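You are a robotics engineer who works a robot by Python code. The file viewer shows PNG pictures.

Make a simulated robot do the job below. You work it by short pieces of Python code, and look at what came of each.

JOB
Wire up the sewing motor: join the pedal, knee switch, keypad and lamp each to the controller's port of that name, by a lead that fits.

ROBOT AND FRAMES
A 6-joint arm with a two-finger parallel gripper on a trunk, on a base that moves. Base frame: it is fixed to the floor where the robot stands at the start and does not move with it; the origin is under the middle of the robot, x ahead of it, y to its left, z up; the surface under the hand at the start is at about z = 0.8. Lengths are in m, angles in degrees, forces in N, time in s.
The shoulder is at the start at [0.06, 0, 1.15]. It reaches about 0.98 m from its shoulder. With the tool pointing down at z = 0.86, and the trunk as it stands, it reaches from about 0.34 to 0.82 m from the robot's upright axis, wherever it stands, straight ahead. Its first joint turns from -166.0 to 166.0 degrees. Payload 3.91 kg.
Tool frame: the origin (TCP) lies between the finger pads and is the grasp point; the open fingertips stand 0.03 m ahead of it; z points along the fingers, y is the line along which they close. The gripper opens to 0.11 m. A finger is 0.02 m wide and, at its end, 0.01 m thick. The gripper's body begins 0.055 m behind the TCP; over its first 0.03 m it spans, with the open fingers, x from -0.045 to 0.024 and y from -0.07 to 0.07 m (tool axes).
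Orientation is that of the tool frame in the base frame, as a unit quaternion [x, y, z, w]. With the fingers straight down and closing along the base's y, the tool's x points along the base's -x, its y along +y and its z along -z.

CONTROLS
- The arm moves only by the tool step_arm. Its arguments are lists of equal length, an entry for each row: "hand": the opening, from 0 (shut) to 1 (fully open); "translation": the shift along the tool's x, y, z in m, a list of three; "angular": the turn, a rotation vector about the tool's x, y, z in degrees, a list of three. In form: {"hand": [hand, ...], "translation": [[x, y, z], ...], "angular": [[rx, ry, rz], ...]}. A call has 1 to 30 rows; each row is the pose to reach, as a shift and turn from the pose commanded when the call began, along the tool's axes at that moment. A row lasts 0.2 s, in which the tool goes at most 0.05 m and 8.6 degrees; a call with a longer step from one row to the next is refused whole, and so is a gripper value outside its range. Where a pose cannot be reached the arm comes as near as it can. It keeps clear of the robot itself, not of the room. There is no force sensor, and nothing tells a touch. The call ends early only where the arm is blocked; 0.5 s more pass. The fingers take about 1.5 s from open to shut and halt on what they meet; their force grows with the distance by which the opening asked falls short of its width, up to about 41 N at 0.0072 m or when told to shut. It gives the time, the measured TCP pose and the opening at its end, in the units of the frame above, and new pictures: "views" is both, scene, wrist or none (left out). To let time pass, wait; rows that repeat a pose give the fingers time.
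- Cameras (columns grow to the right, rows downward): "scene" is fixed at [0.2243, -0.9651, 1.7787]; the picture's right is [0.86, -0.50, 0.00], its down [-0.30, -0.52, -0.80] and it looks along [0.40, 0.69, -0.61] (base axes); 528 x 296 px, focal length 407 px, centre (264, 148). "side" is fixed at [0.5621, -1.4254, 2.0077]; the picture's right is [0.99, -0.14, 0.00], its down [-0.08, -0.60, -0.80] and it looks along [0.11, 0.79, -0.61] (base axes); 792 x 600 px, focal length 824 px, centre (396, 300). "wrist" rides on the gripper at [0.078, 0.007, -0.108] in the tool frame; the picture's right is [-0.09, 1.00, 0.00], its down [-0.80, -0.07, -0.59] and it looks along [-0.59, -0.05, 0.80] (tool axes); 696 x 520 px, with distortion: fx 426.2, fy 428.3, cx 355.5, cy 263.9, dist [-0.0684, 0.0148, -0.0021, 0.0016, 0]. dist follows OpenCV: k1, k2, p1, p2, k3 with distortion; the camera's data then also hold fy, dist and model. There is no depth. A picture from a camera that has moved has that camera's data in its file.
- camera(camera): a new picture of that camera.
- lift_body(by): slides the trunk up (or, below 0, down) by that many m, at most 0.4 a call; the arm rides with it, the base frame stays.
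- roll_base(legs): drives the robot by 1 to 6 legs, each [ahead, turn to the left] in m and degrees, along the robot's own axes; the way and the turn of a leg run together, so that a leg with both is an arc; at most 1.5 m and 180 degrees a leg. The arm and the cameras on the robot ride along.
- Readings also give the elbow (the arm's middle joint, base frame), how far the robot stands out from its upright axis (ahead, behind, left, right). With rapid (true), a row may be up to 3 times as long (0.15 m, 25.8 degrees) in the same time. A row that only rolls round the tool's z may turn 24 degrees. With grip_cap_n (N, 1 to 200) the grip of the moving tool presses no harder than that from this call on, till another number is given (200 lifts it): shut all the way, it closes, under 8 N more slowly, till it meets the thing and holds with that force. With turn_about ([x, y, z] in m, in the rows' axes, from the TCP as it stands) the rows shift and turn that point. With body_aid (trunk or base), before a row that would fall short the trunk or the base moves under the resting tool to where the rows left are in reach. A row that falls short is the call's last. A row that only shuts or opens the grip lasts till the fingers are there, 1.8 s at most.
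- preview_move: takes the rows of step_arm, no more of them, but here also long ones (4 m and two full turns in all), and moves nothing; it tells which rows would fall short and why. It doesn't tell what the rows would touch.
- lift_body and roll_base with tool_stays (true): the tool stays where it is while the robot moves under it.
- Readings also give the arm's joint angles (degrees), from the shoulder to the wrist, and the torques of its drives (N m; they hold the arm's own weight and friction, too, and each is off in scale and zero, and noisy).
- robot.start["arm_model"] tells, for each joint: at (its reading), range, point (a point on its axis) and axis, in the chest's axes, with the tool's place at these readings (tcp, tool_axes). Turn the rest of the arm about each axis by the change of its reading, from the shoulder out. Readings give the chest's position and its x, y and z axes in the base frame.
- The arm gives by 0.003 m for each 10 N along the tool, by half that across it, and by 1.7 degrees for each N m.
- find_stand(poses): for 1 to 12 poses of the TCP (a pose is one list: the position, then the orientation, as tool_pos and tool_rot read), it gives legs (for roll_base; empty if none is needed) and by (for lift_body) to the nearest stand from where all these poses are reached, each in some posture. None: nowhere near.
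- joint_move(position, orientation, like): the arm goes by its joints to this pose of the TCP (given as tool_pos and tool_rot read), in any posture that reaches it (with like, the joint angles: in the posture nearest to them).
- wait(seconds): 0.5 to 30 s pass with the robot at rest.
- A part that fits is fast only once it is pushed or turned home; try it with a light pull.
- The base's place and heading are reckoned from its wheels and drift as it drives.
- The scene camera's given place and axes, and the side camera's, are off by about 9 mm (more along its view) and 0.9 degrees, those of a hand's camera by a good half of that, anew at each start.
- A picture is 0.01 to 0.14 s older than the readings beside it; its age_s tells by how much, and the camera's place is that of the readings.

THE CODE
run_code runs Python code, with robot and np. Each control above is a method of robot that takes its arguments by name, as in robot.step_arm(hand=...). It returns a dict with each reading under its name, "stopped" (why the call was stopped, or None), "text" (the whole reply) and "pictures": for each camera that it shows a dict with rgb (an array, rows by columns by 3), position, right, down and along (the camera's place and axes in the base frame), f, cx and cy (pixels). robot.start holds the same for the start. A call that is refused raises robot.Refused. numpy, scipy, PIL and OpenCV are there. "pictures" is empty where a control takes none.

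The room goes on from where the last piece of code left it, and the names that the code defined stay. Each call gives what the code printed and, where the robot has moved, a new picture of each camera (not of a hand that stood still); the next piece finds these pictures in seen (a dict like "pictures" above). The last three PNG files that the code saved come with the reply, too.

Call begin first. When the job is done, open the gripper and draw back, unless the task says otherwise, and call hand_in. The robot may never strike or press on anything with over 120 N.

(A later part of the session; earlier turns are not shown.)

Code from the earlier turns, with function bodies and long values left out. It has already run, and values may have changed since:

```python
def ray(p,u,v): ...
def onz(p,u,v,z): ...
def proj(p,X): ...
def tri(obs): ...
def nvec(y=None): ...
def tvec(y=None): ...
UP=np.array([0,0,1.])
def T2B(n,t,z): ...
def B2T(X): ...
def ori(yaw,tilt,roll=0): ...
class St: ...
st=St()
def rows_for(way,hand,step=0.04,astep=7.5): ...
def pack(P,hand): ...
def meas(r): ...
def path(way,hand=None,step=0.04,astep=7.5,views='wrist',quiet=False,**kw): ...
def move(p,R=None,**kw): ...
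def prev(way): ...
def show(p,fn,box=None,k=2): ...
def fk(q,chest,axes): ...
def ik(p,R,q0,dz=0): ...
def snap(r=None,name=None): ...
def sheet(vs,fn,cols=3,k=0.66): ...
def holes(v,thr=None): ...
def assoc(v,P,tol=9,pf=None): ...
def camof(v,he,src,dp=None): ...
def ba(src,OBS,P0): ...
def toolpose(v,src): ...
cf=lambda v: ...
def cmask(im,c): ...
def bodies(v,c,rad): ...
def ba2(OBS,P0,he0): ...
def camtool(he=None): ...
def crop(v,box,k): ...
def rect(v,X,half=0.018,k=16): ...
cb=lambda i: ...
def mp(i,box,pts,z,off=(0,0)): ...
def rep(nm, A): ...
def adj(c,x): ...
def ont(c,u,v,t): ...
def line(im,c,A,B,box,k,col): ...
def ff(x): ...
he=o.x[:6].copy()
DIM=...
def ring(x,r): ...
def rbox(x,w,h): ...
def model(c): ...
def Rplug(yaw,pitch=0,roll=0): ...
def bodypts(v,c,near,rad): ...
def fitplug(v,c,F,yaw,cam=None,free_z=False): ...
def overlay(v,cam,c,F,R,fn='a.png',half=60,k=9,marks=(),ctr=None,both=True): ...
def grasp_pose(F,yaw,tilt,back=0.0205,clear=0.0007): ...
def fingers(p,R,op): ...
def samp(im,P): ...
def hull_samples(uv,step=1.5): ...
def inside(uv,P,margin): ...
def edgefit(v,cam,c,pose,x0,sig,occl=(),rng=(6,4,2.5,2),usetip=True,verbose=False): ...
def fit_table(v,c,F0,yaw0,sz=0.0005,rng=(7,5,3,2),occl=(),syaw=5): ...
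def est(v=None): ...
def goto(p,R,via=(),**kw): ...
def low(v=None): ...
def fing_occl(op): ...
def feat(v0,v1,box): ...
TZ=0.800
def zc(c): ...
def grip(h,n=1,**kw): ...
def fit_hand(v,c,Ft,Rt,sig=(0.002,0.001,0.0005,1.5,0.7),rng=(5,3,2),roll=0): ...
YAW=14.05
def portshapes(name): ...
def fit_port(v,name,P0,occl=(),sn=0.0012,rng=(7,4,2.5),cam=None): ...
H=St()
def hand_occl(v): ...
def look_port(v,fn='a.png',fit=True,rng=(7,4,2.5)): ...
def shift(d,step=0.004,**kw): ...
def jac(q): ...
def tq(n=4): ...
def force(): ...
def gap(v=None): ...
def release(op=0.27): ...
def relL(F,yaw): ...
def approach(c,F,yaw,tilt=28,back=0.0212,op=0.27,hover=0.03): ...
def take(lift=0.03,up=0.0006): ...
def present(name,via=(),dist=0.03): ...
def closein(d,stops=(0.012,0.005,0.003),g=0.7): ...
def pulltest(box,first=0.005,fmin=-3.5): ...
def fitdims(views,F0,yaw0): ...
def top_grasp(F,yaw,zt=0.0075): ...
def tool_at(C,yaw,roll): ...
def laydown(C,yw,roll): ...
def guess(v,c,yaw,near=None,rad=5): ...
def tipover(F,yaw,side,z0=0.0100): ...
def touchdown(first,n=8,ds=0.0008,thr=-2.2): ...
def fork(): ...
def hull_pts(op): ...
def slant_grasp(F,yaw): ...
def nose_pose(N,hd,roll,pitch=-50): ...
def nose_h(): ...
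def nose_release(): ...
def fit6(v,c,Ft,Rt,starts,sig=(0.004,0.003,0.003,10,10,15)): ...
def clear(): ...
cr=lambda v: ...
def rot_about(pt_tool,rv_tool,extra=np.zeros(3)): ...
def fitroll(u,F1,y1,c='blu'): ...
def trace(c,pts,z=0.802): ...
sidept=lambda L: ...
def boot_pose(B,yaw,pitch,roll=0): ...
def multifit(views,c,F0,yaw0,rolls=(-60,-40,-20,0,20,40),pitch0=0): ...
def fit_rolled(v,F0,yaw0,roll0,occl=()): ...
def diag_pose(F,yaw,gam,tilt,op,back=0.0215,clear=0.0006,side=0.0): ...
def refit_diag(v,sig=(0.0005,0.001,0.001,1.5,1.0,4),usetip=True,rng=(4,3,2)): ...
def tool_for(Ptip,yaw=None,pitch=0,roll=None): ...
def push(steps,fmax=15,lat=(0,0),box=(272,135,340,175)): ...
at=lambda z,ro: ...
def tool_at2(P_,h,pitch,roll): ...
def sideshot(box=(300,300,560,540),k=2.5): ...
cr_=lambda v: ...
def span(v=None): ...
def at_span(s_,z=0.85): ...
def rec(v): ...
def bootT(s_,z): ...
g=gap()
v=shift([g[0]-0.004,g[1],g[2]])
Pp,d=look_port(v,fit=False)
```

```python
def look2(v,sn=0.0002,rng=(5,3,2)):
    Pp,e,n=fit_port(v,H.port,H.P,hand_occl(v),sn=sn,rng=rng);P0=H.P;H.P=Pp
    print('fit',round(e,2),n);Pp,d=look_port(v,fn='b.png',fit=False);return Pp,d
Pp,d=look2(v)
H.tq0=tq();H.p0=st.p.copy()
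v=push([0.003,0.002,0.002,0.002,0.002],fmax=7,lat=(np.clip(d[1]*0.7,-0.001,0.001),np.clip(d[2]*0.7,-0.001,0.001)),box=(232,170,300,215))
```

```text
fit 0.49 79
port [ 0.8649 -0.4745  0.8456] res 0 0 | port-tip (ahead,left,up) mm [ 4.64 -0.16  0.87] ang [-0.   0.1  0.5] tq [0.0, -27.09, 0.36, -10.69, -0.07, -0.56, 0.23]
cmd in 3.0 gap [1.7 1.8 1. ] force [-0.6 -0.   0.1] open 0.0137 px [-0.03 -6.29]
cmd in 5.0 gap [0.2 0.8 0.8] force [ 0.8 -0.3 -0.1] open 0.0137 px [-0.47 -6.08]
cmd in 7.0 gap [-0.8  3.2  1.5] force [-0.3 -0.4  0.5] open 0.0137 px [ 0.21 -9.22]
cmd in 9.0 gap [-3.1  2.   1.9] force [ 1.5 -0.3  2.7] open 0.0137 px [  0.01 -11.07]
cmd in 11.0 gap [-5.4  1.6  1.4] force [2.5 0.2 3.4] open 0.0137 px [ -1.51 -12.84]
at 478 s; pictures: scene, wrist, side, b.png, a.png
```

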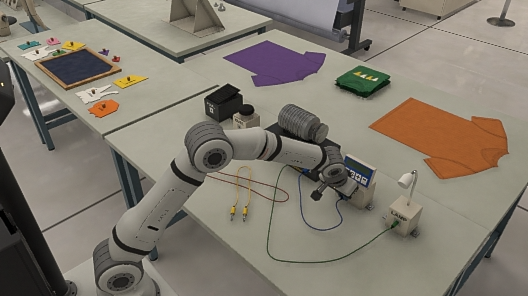

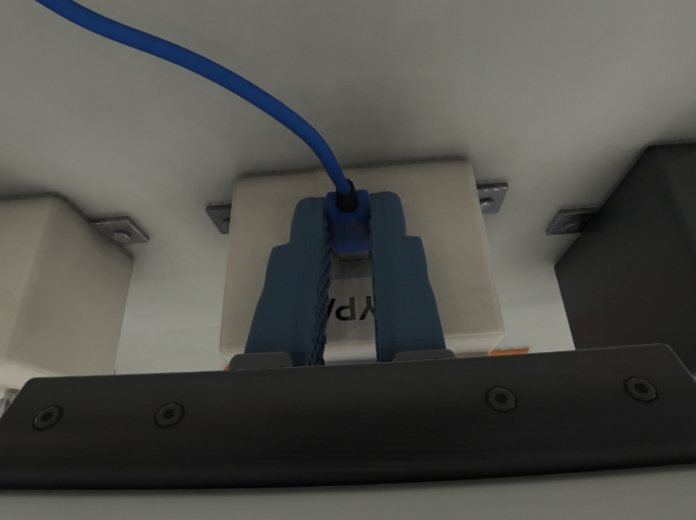

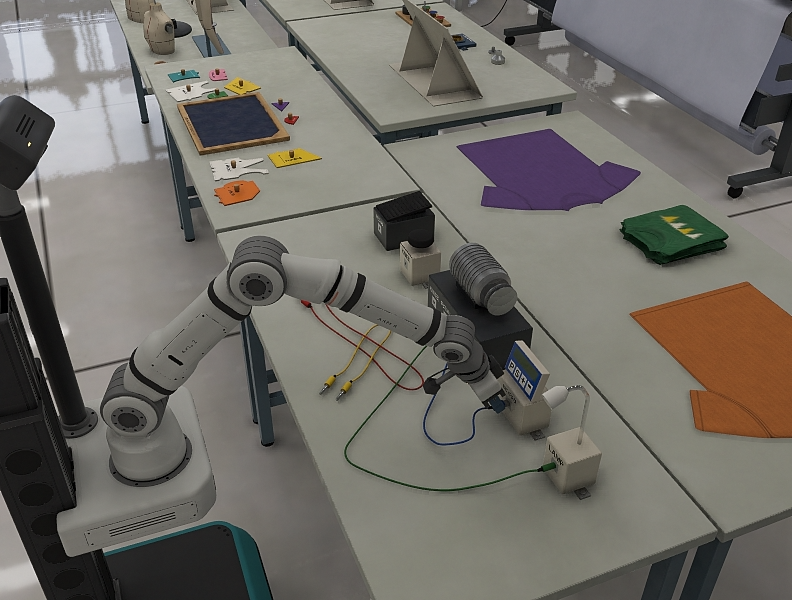

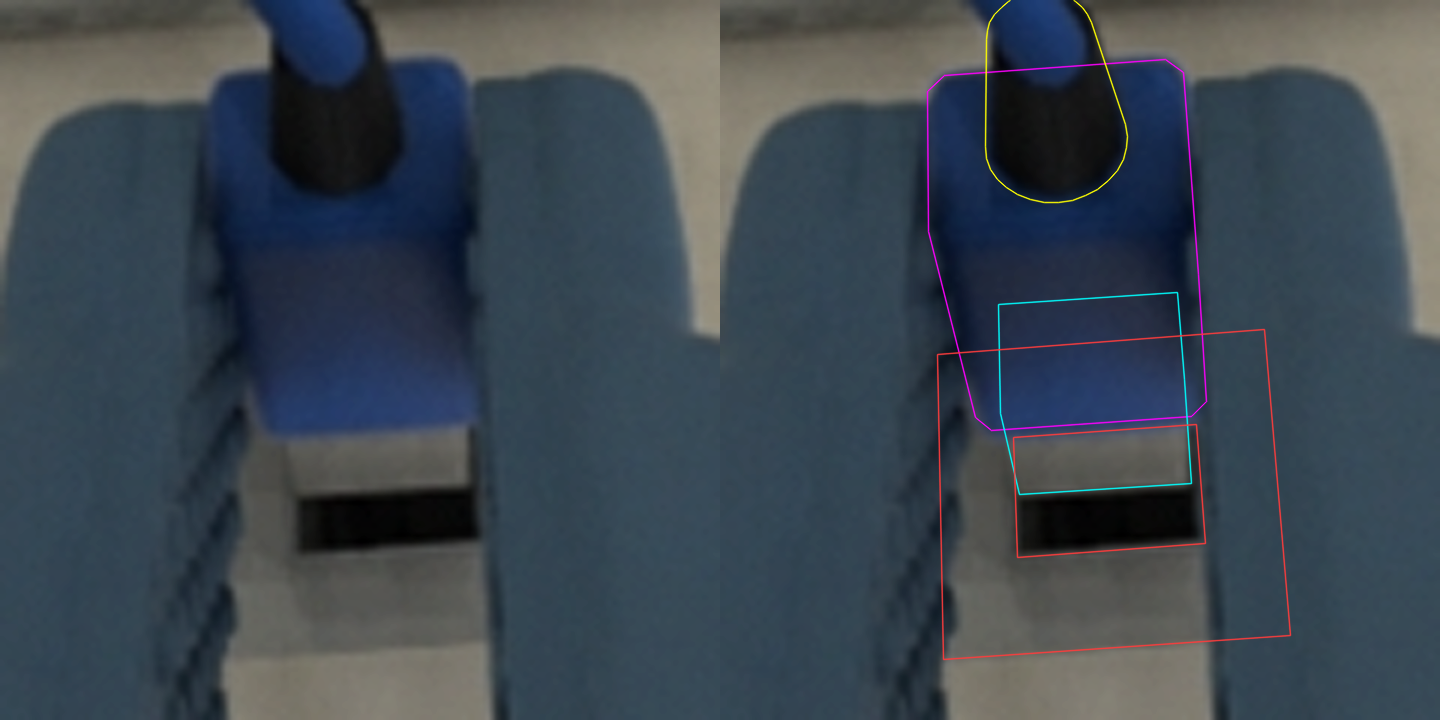

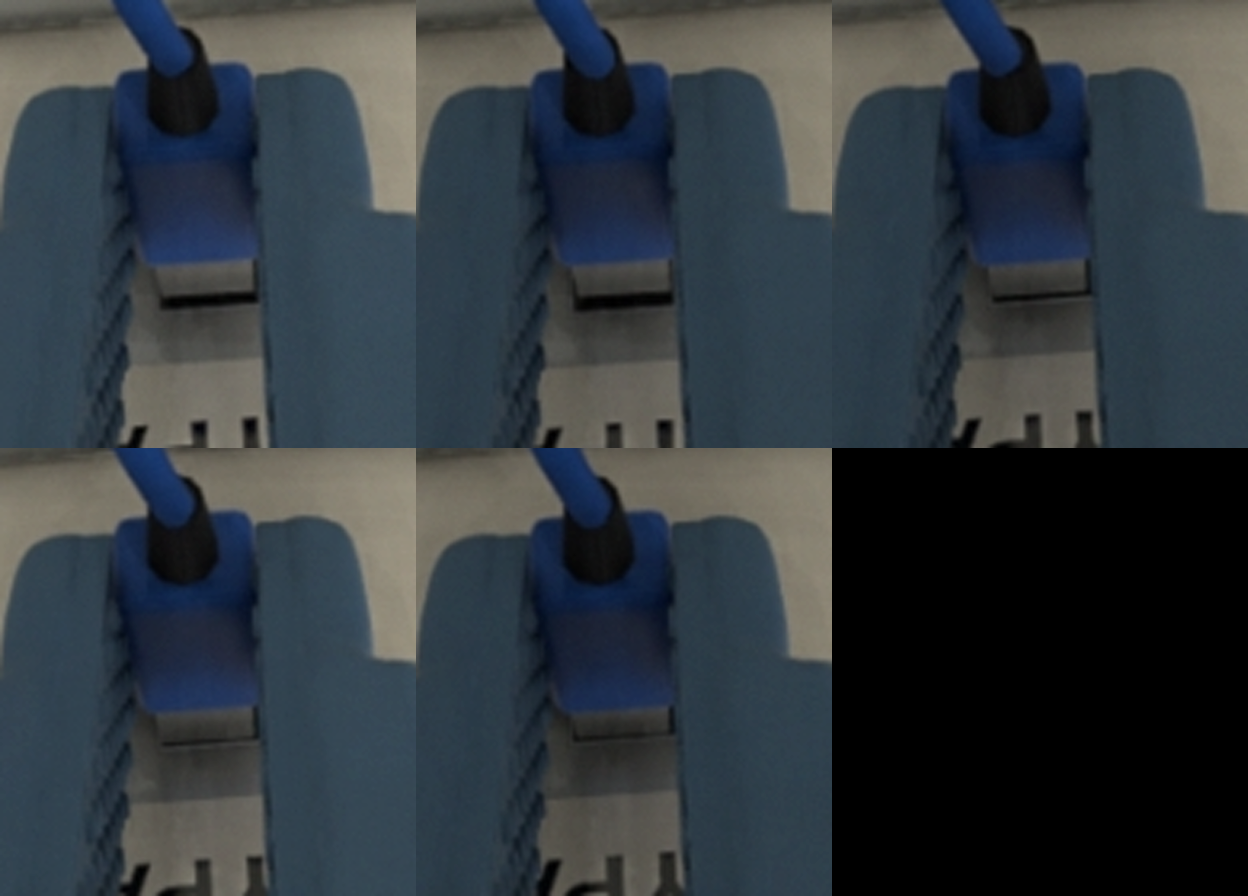

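```python
v=push([0.002,0.002,0.002,0.0015,0.0015,0.0015,0.001,0.001,0.001],fmax=19,lat=(0,-0.0005),box=H.box)
```

```text
cmd in 13.0 gap [-6.4  0.6  1.4] force [ 5.  -0.6  1.7] open 0.0137 px [-1.29 -1.75]
cmd in 15.0 gap [-8.2  2.1  1.5] force [ 4.6 -0.3  1.9] open 0.0137 px [-3.01 -4.9 ]
cmd in 17.0 gap [-9.2  1.4  1.7] force [ 5.2 -0.3  3. ] open 0.0137 px [-2.93 -5.29]
cmd in 18.5 gap [-9.6  1.4  0.8] force [ 9.8 -0.3  3.7] open 0.0137 px [-3.83 -6.71]
cmd in 20.0 gap [-10.2   1.2   1.4] force [ 9.9 -1.4  3.6] open 0.0137 px [-3.9  -7.06]
cmd in 21.5 gap [-12.4   0.9   1.2] force [ 9.9 -0.2  2.7] open 0.0137 px [ -5.93 -10.41]
cmd in 22.5 gap [-13.2   1.9   1.4] force [ 9.2 -0.4  2.4] open 0.0137 px [ -7.02 -12.26]
cmd in 23.5 gap [-13.9   0.9   0.7] force [ 8.9 -1.2  3.2] open 0.0137 px [ -7.57 -13.37]
cmd in 24.5 gap [-14.1   1.6   1.9] force [14.3 -3.4  1.9] open 0.0137 px [ -7.99 -13.87]
at 483 s; pictures: scene, wrist, side, a.png
```

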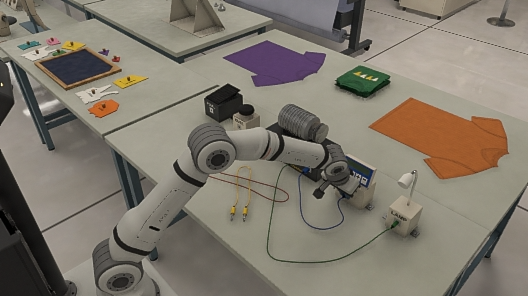

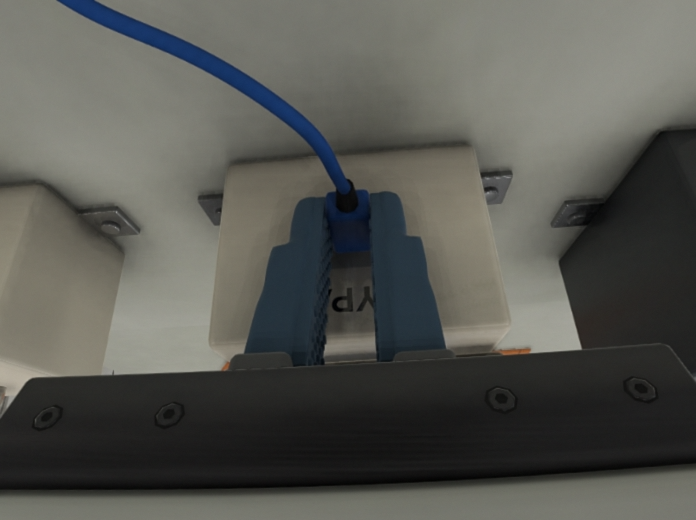

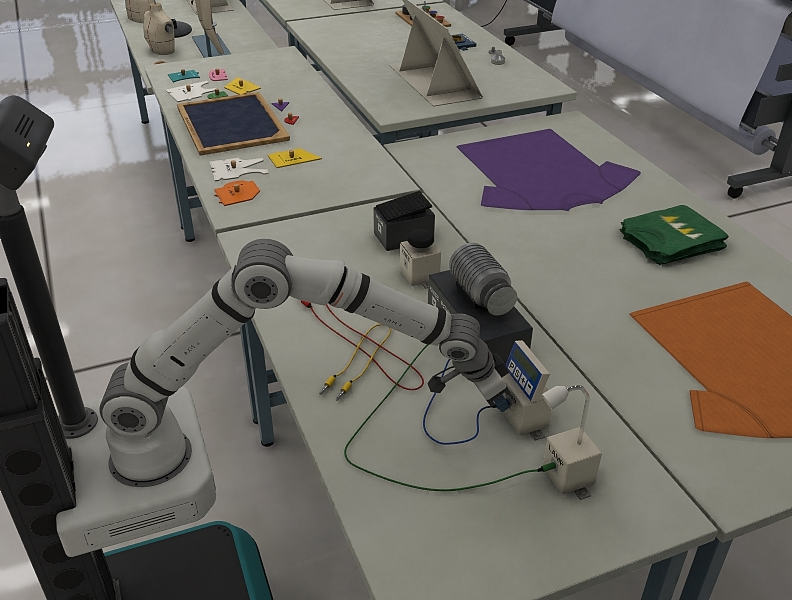

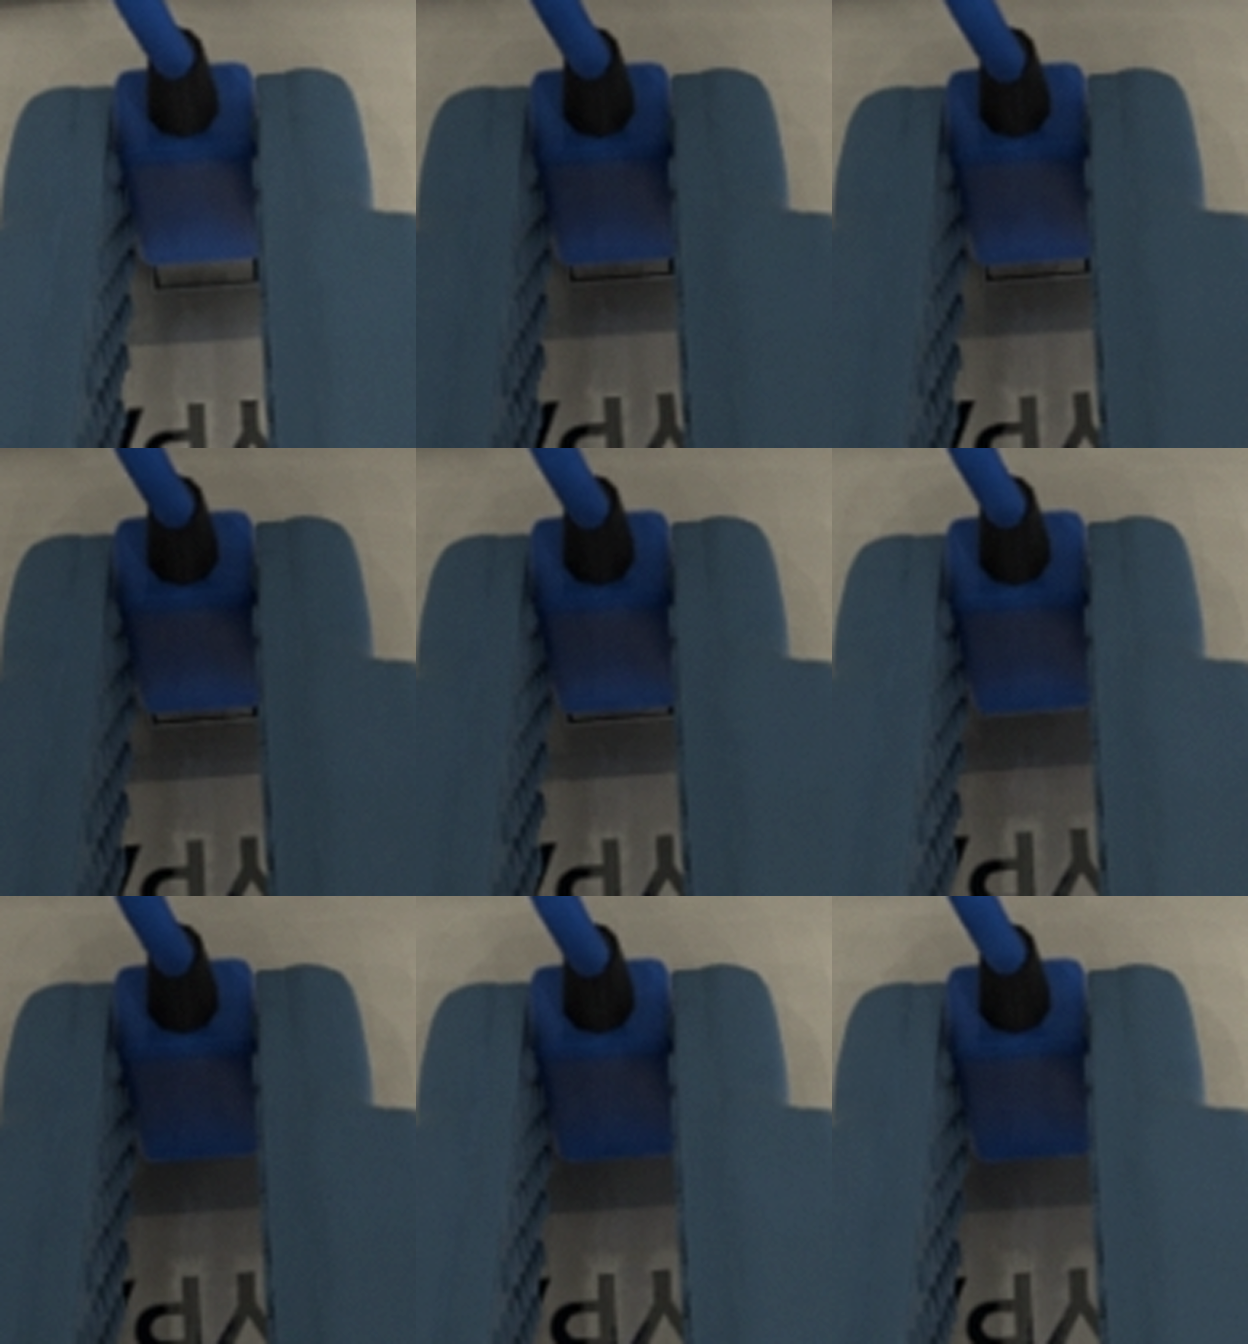

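```python
v=push([0.001,0.001,0.001],fmax=19,box=H.box)
ok=pulltest(H.box)
```

```text
cmd in 25.5 gap [-13.7   1.3   1.4] force [18.4 -1.6  2. ] open 0.0137 px [0.17 0.11]
cmd in 26.5 gap [-13.8   1.4   1.3] force [17.  -1.3  2.9] open 0.0137 px [0.38 0.3 ]
cmd in 27.5 gap [-13.5   1.4   1. ] force [24.  -3.1  3.3] open 0.0137 px [0.35 0.45]
cmd 22.5 gap [-13.4   1.5   1.3] f [ 9.5 -0.4  2.8] px [-0.   -0.52]
cmd 21.5 gap [-13.4   1.5   1.3] f [ 7.2 -1.   3.3] px [-0.02 -0.51]
cmd 20.5 gap [-14.7   1.6   0.8] f [ 3.3 -0.5  3.4] px [-0.06 -0.64]
cmd 19.5 gap [-14.7   1.6   0.7] f [-1.   0.1  5.2] px [-0.41 -0.84]
cmd 18.5 gap [-14.8   1.5   0.8] f [-2.   1.6  4.8] px [-0.32 -0.98]
cmd 17.5 gap [-13.8   1.8   0.8] f [-6.8  2.1  4. ] px [-0.2  -0.96]
held | then f [0.7 0.1 3.4] [-0.4  -1.16]
at 487 s; pictures: scene, wrist, side, a.png
```

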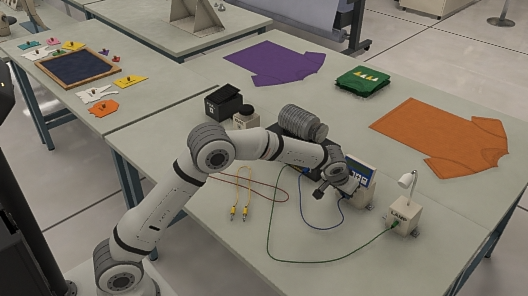

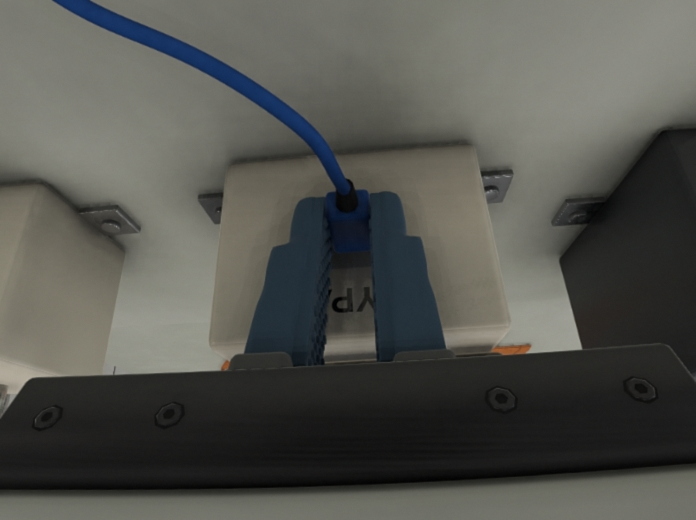

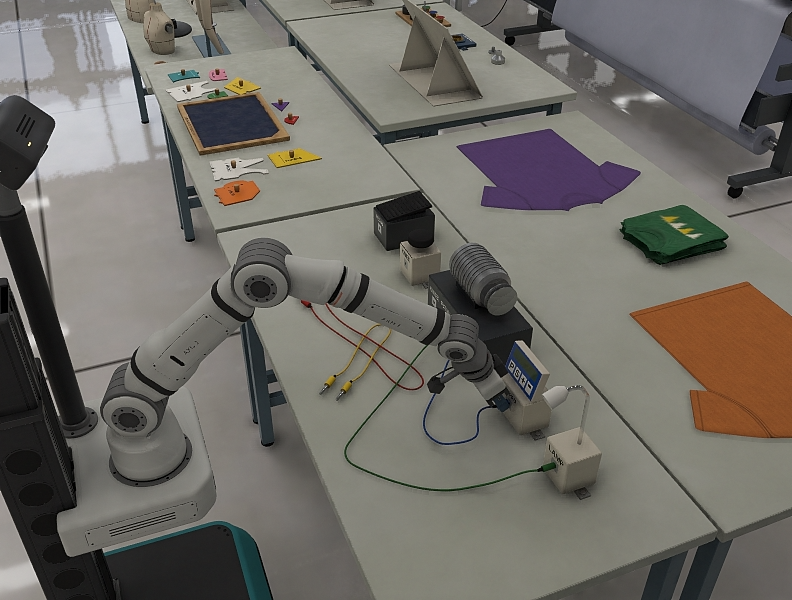

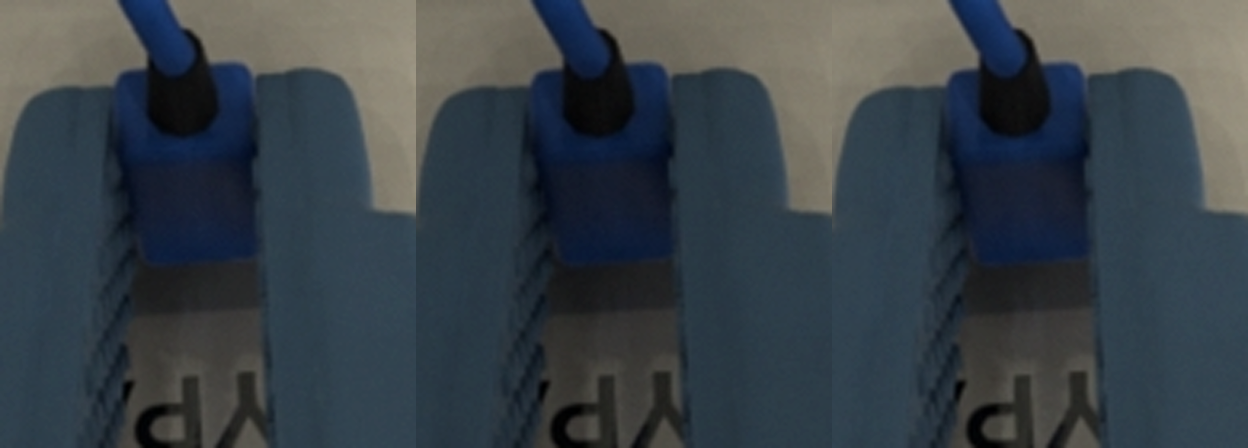

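```python
v1,v2=release()
ims=[v1,v2]
R=ori(YAW,10)
v=goto(T2B(0.72,-0.22,0.97),R,via=[(T2B(0.73,-0.46,0.97),ori(YAW,20))],step=0.03,astep=5);ims.append(v)
v=goto(T2B(0.72,-0.03,0.97),R,step=0.03,astep=5);ims.append(v)
sheet(ims,'a.png',2,1)
```

```text
opening 0.0297 None
at [ 0.7201 -0.2206  0.9708] err mm [-1.0845 -0.2855  4.5352] deg [-0.25 -0.44 -0.1 ] open 0.0297 q [-4.4, 17.6, 0.0, 93.8, -0.7, 58.4, 3.7]
at [ 0.7167 -0.0282  0.9653] err mm [-4.2101  1.1179  0.1161] deg [-0.07 -0.33  0.12] open 0.0297 q [-24.5, 24.0, 0.0, 84.8, -4.3, 62.1, 24.8]
at 495 s; pictures: scene, wrist, side, a.png
```

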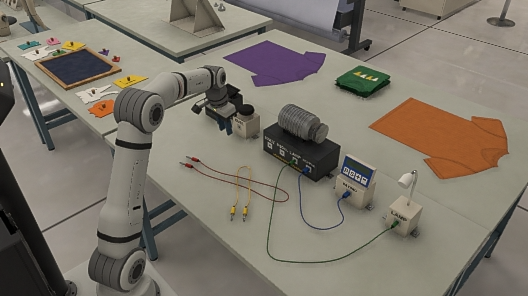

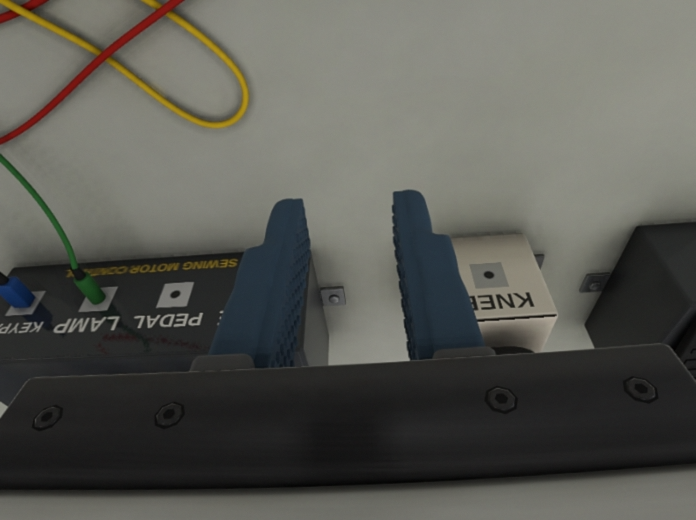

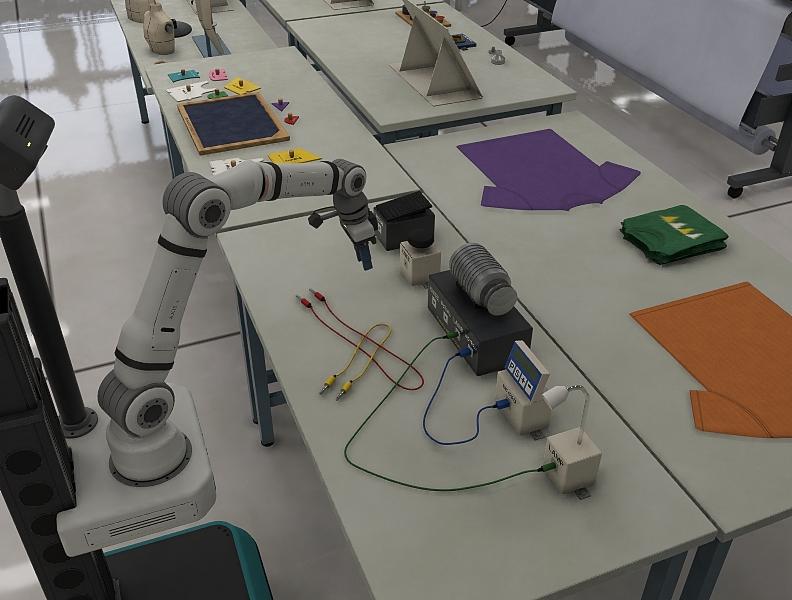

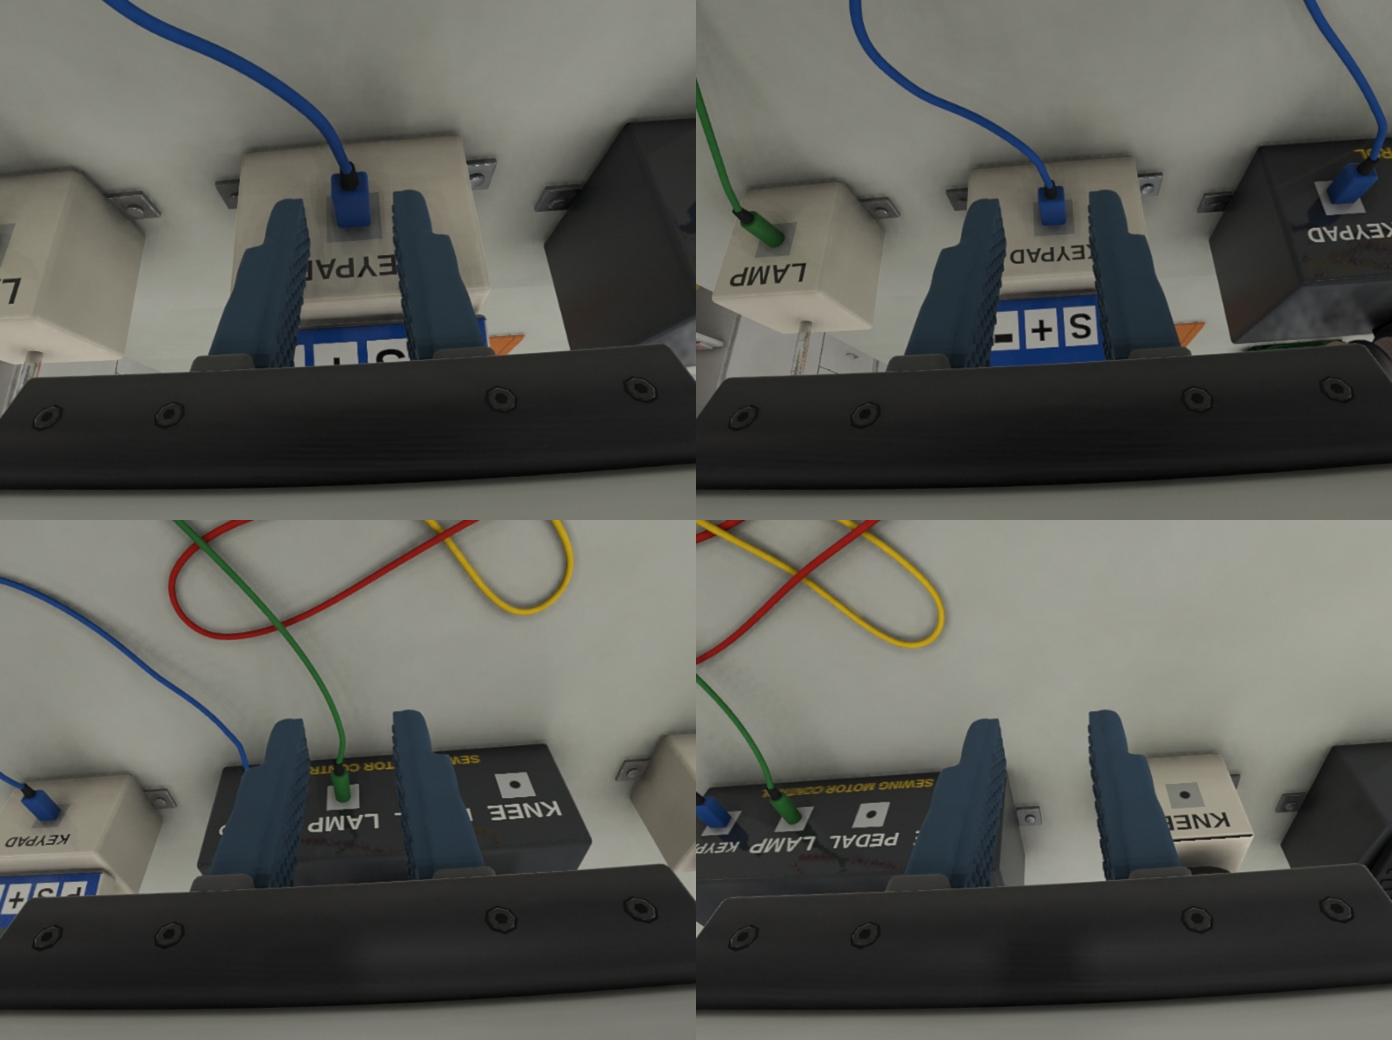

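```python
C=T2B(0.633,0.060,zc('red'));yw=YAW+108
p,R=grasp_pose(C+nvec(yw)*0.0125,yw,28,0.0212)
v=goto(p+UP*0.07,R,via=[(T2B(0.66,0.0,0.95),ori(YAW+55,20))],hand=0.22,step=0.03,astep=6)
F0=guess(v,'red',yw,C);print(B2T(F0))
F,yaw=fit_table(v,'red',F0,yw,sz=0.0002)
overlay(v,camof(v,he,'avg'),'red',F,Rplug(yaw),k=6)
```

```text
at [0.6389 0.0443 0.9018] err mm [-2.2429 -1.0112  0.8965] deg [-0.32 -0.14  0.18] open 0.0234 q [-23.4, 25.6, 0.0, 96.2, 32.6, 60.6, -102.7]
[0.6284 0.0732 0.8065]
fit: d mm [ 1.1859 -3.9802  2.3651] yaw rel 108.1 med res 0.41 n 140 F [0.6295 0.0692 0.8089]
at 499 s; pictures: scene, wrist, side, a.png
```

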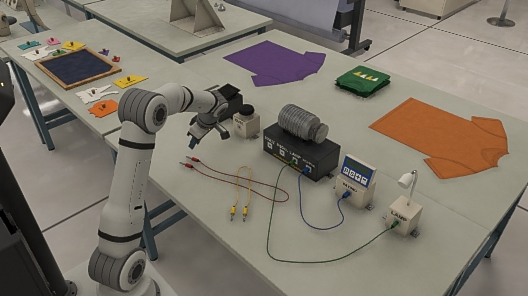

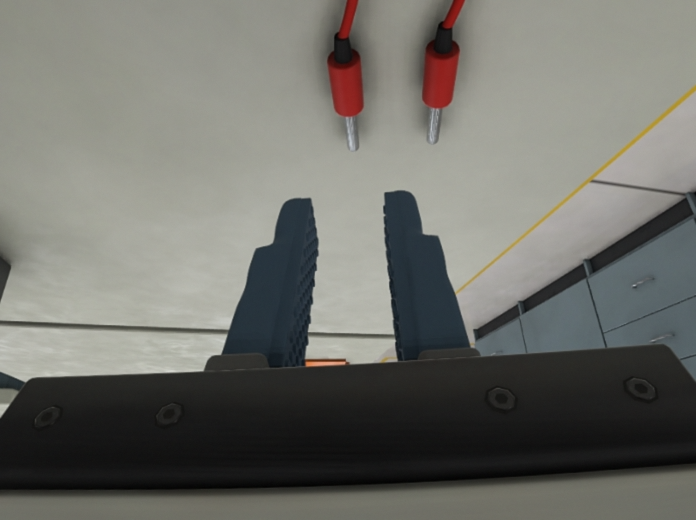

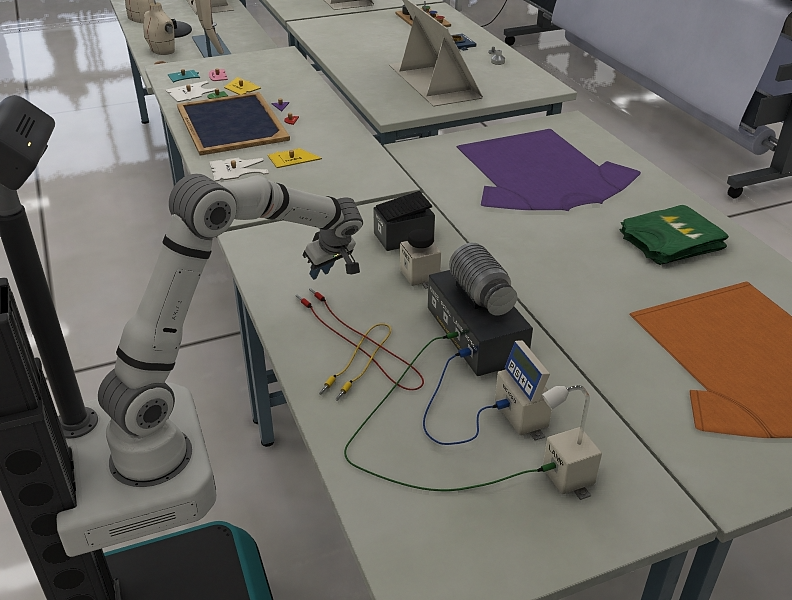

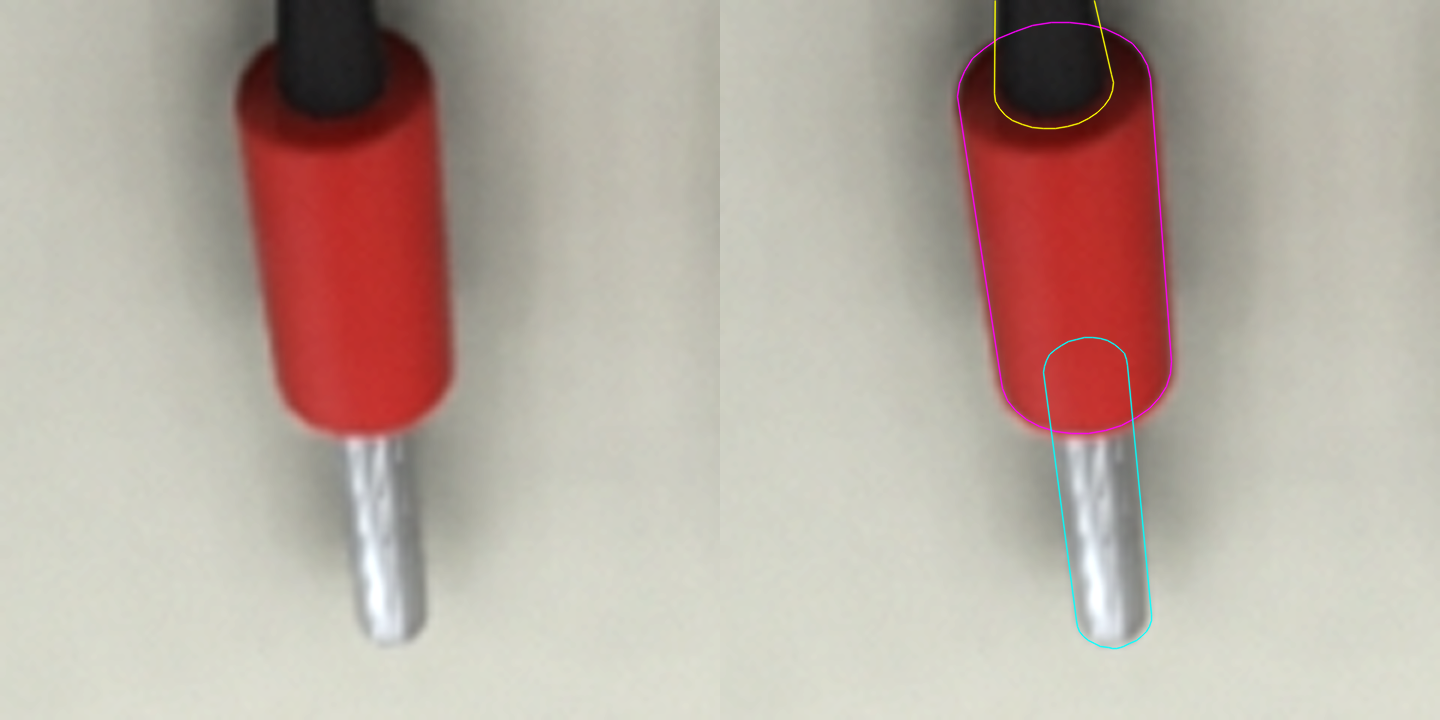

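```python
vs=[v]
F[2]=zc('red');F=F0.copy()
p,R=grasp_pose(F,yaw,28,0.0212)
vs.append(goto(p+UP*0.025,R,step=0.02,quiet=True))
vs.append(goto(F+UP*0.065+nvec(yaw)*0.012,ori(yaw,-5),step=0.02,astep=5,quiet=True))
sheet(vs,'b.png',3,0.7)
```

```text
at 502 s; pictures: scene, wrist, side, b.png
```

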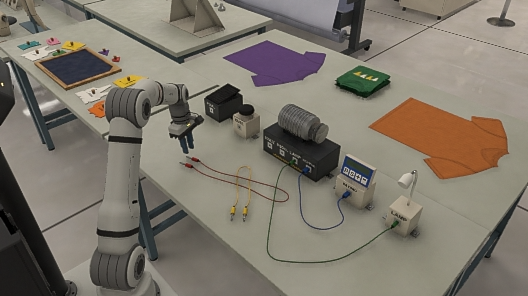

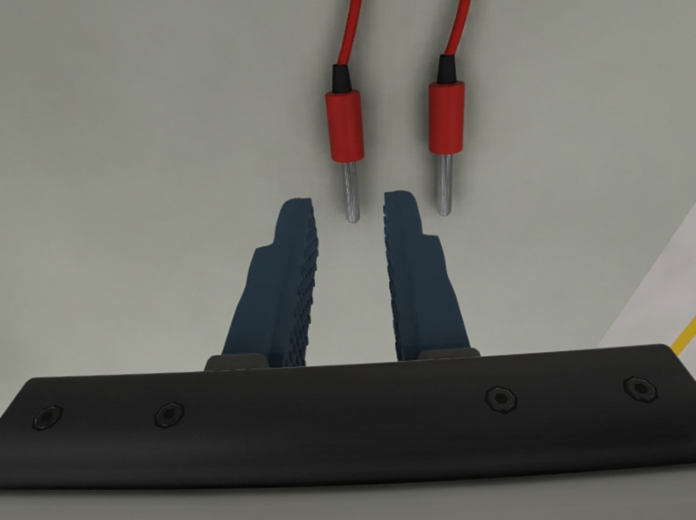

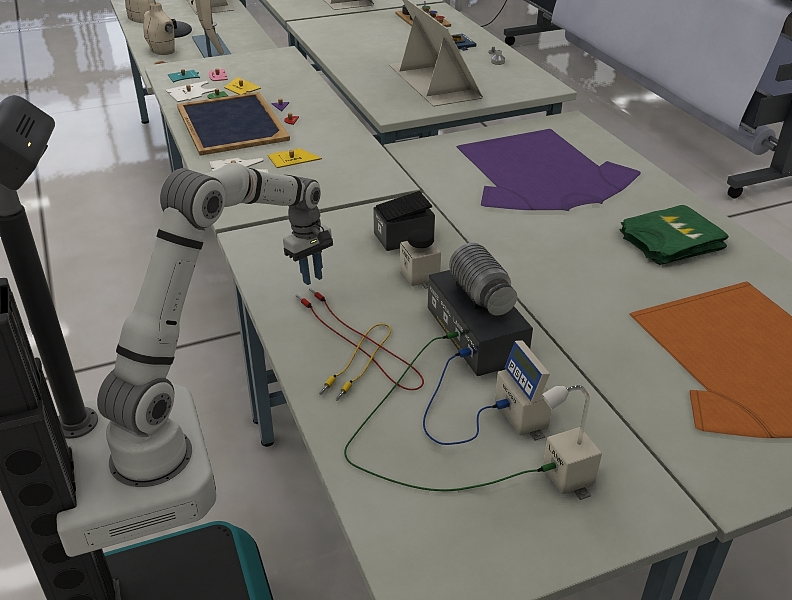

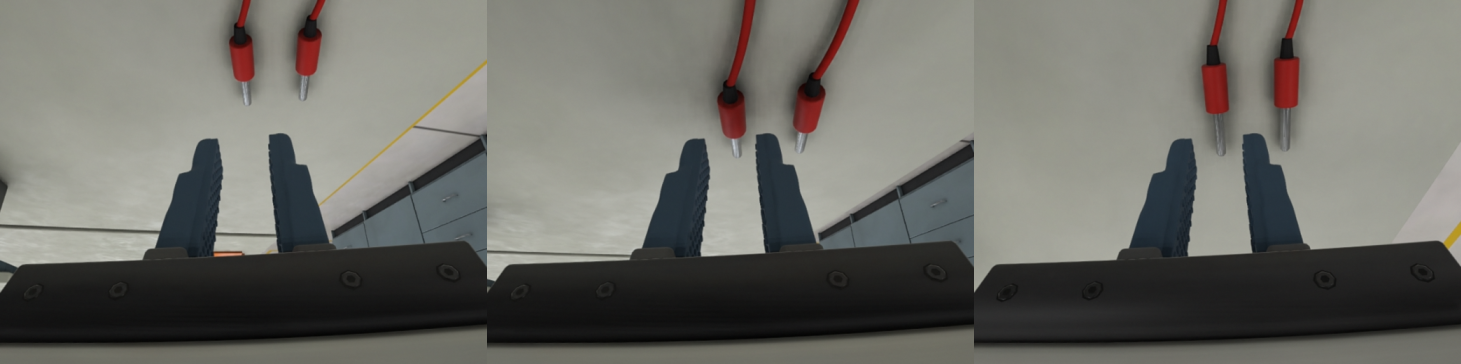

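```python
res=[]
for r_ in (0.0065,0.0068,0.0071):
  for L_ in (0.024,0.025,0.026):
    DIM['red'].update(r=r_,L=L_);tot=[];Fs=[]
    for u in vs:
        cam=camof(u,he,'avg');Fq=F0.copy();Fq[2]=TZ+r_
        x,e,n=edgefit(u,cam,'red',lambda x:(Fq+x[:3],Rplug(yaw+x[3])),np.zeros(4),[0.004,0.004,0.00003,2],rng=(6,4,2.5),usetip=False);tot.append(e);Fs.append(B2T(Fq+x[:3]))
    print(r_,L_,np.round(tot,2),np.mean(tot).round(3),(np.array(Fs)[:,:2]*1000).round(1).tolist())
    res.append((np.mean(tot),r_,L_))
_,r_,L_=min(res);DIM['red'].update(r=r_,L=L_);DIM['yel'].update(r=r_,L=L_)
ims=[]
for u in vs:
    cam=camof(u,he,'avg');Fq=F0.copy();Fq[2]=TZ+r_
    x,e,n=edgefit(u,cam,'red',lambda x:(Fq+x[:3],Rplug(yaw+x[3])),np.zeros(4),[0.004,0.004,0.00003,2],rng=(6,4,2.5),usetip=False)
    ims.append(overlay(u,cam,'red',Fq+x[:3],Rplug(yaw+x[3]),None,half=75,k=3.5))
sheet(ims,'a.png',1,1)
```

```text
0.0065 0.024 [0.68 0.71 0.73] 0.707 [[629.4, 70.3], [629.5, 70.5], [628.5, 71.3]]
0.0065 0.025 [0.67 0.71 0.73] 0.703 [[629.0, 71.3], [629.3, 71.6], [628.6, 71.1]]
0.0065 0.026 [0.63 0.77 0.73] 0.708 [[628.8, 71.9], [629.1, 72.5], [628.5, 71.5]]
0.0068 0.024 [0.08 0.14 0.05] 0.091 [[629.3, 70.5], [629.6, 71.0], [628.6, 71.0]]
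0.0068 0.025 [0.07 0.08 0.06] 0.069 [[629.1, 71.2], [629.4, 71.7], [628.7, 70.9]]
0.0068 0.026 [0.1  0.15 0.07] 0.105 [[628.8, 71.9], [629.2, 72.4], [628.5, 71.3]]
0.0071 0.024 [0.7  0.7  0.75] 0.718 [[629.3, 70.4], [629.7, 70.8], [628.7, 70.7]]
0.0071 0.025 [0.76 0.81 0.72] 0.763 [[629.0, 71.0], [629.5, 71.7], [628.6, 70.8]]
0.0071 0.026 [0.79 0.89 0.81] 0.83 [[628.7, 72.3], [629.2, 72.8], [628.6, 71.0]]
at 502 s; pictures: a.png
```

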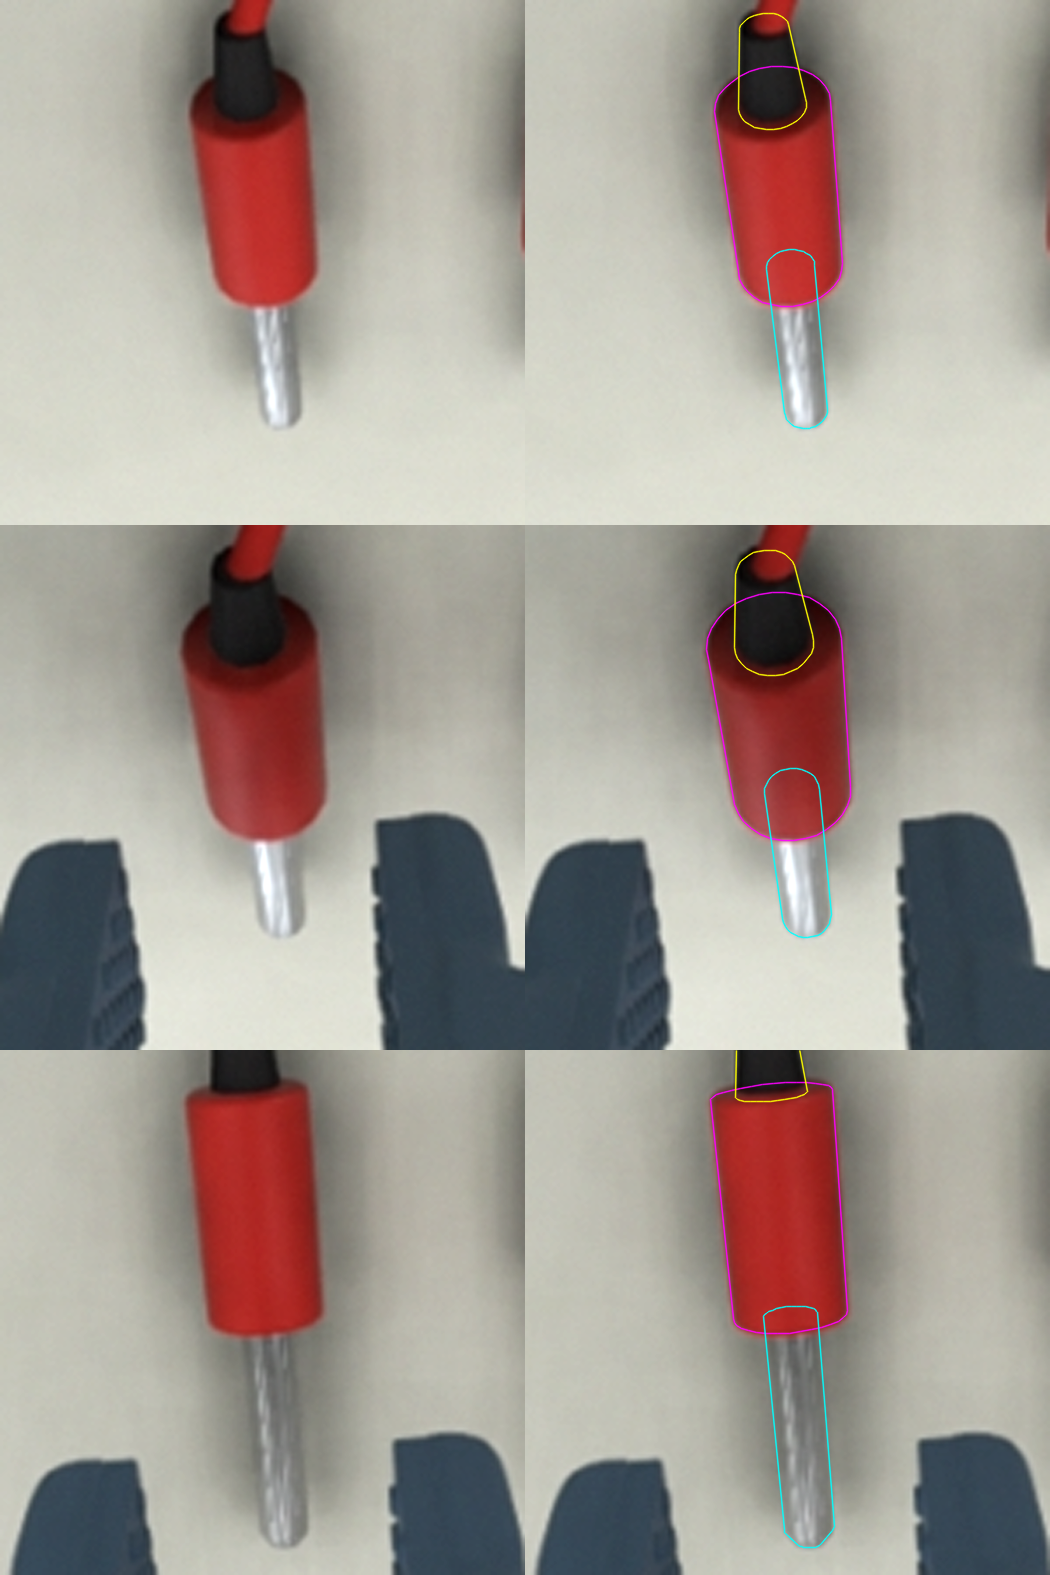

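```python
F=T2B(0.6292,0.0713,zc('red'));print(zc('red'))
F,yaw=approach('red',F,yaw,tilt=28,op=0.22)
```

```text
0.8068000000000001
fit: d mm [0.2515 1.402  0.0371] yaw rel 107.7 med res 0.13 n 132 F [0.6295 0.0727 0.8068]
fit: d mm [ 0.2157 -1.4637 -0.1019] yaw rel 107.6 med res 0.11 n 126 F [0.6297 0.0712 0.8067]
fit: d mm [-0.1647  0.2212 -0.4138] yaw rel 107.6 med res 0.1 n 123 F [0.6295 0.0715 0.8063]
behind,lat,low [21.0625  0.0785  3.7619]
low 2.4 f [ 0.5  0.1 -1. ]
low 1.1 f [ 0.6 -0.1 -0.8]
low 1.1 f [ 2.5 -1.1 -4.8]
fit: d mm [ 0.3604 -0.5197 -0.7078] yaw rel 107.7 med res 0.08 n 121 F [0.6299 0.0709 0.8072]
behind,lat,low [21.9554 -0.3133  1.0759]
at 507 s; pictures: scene, wrist, side, a.png
```

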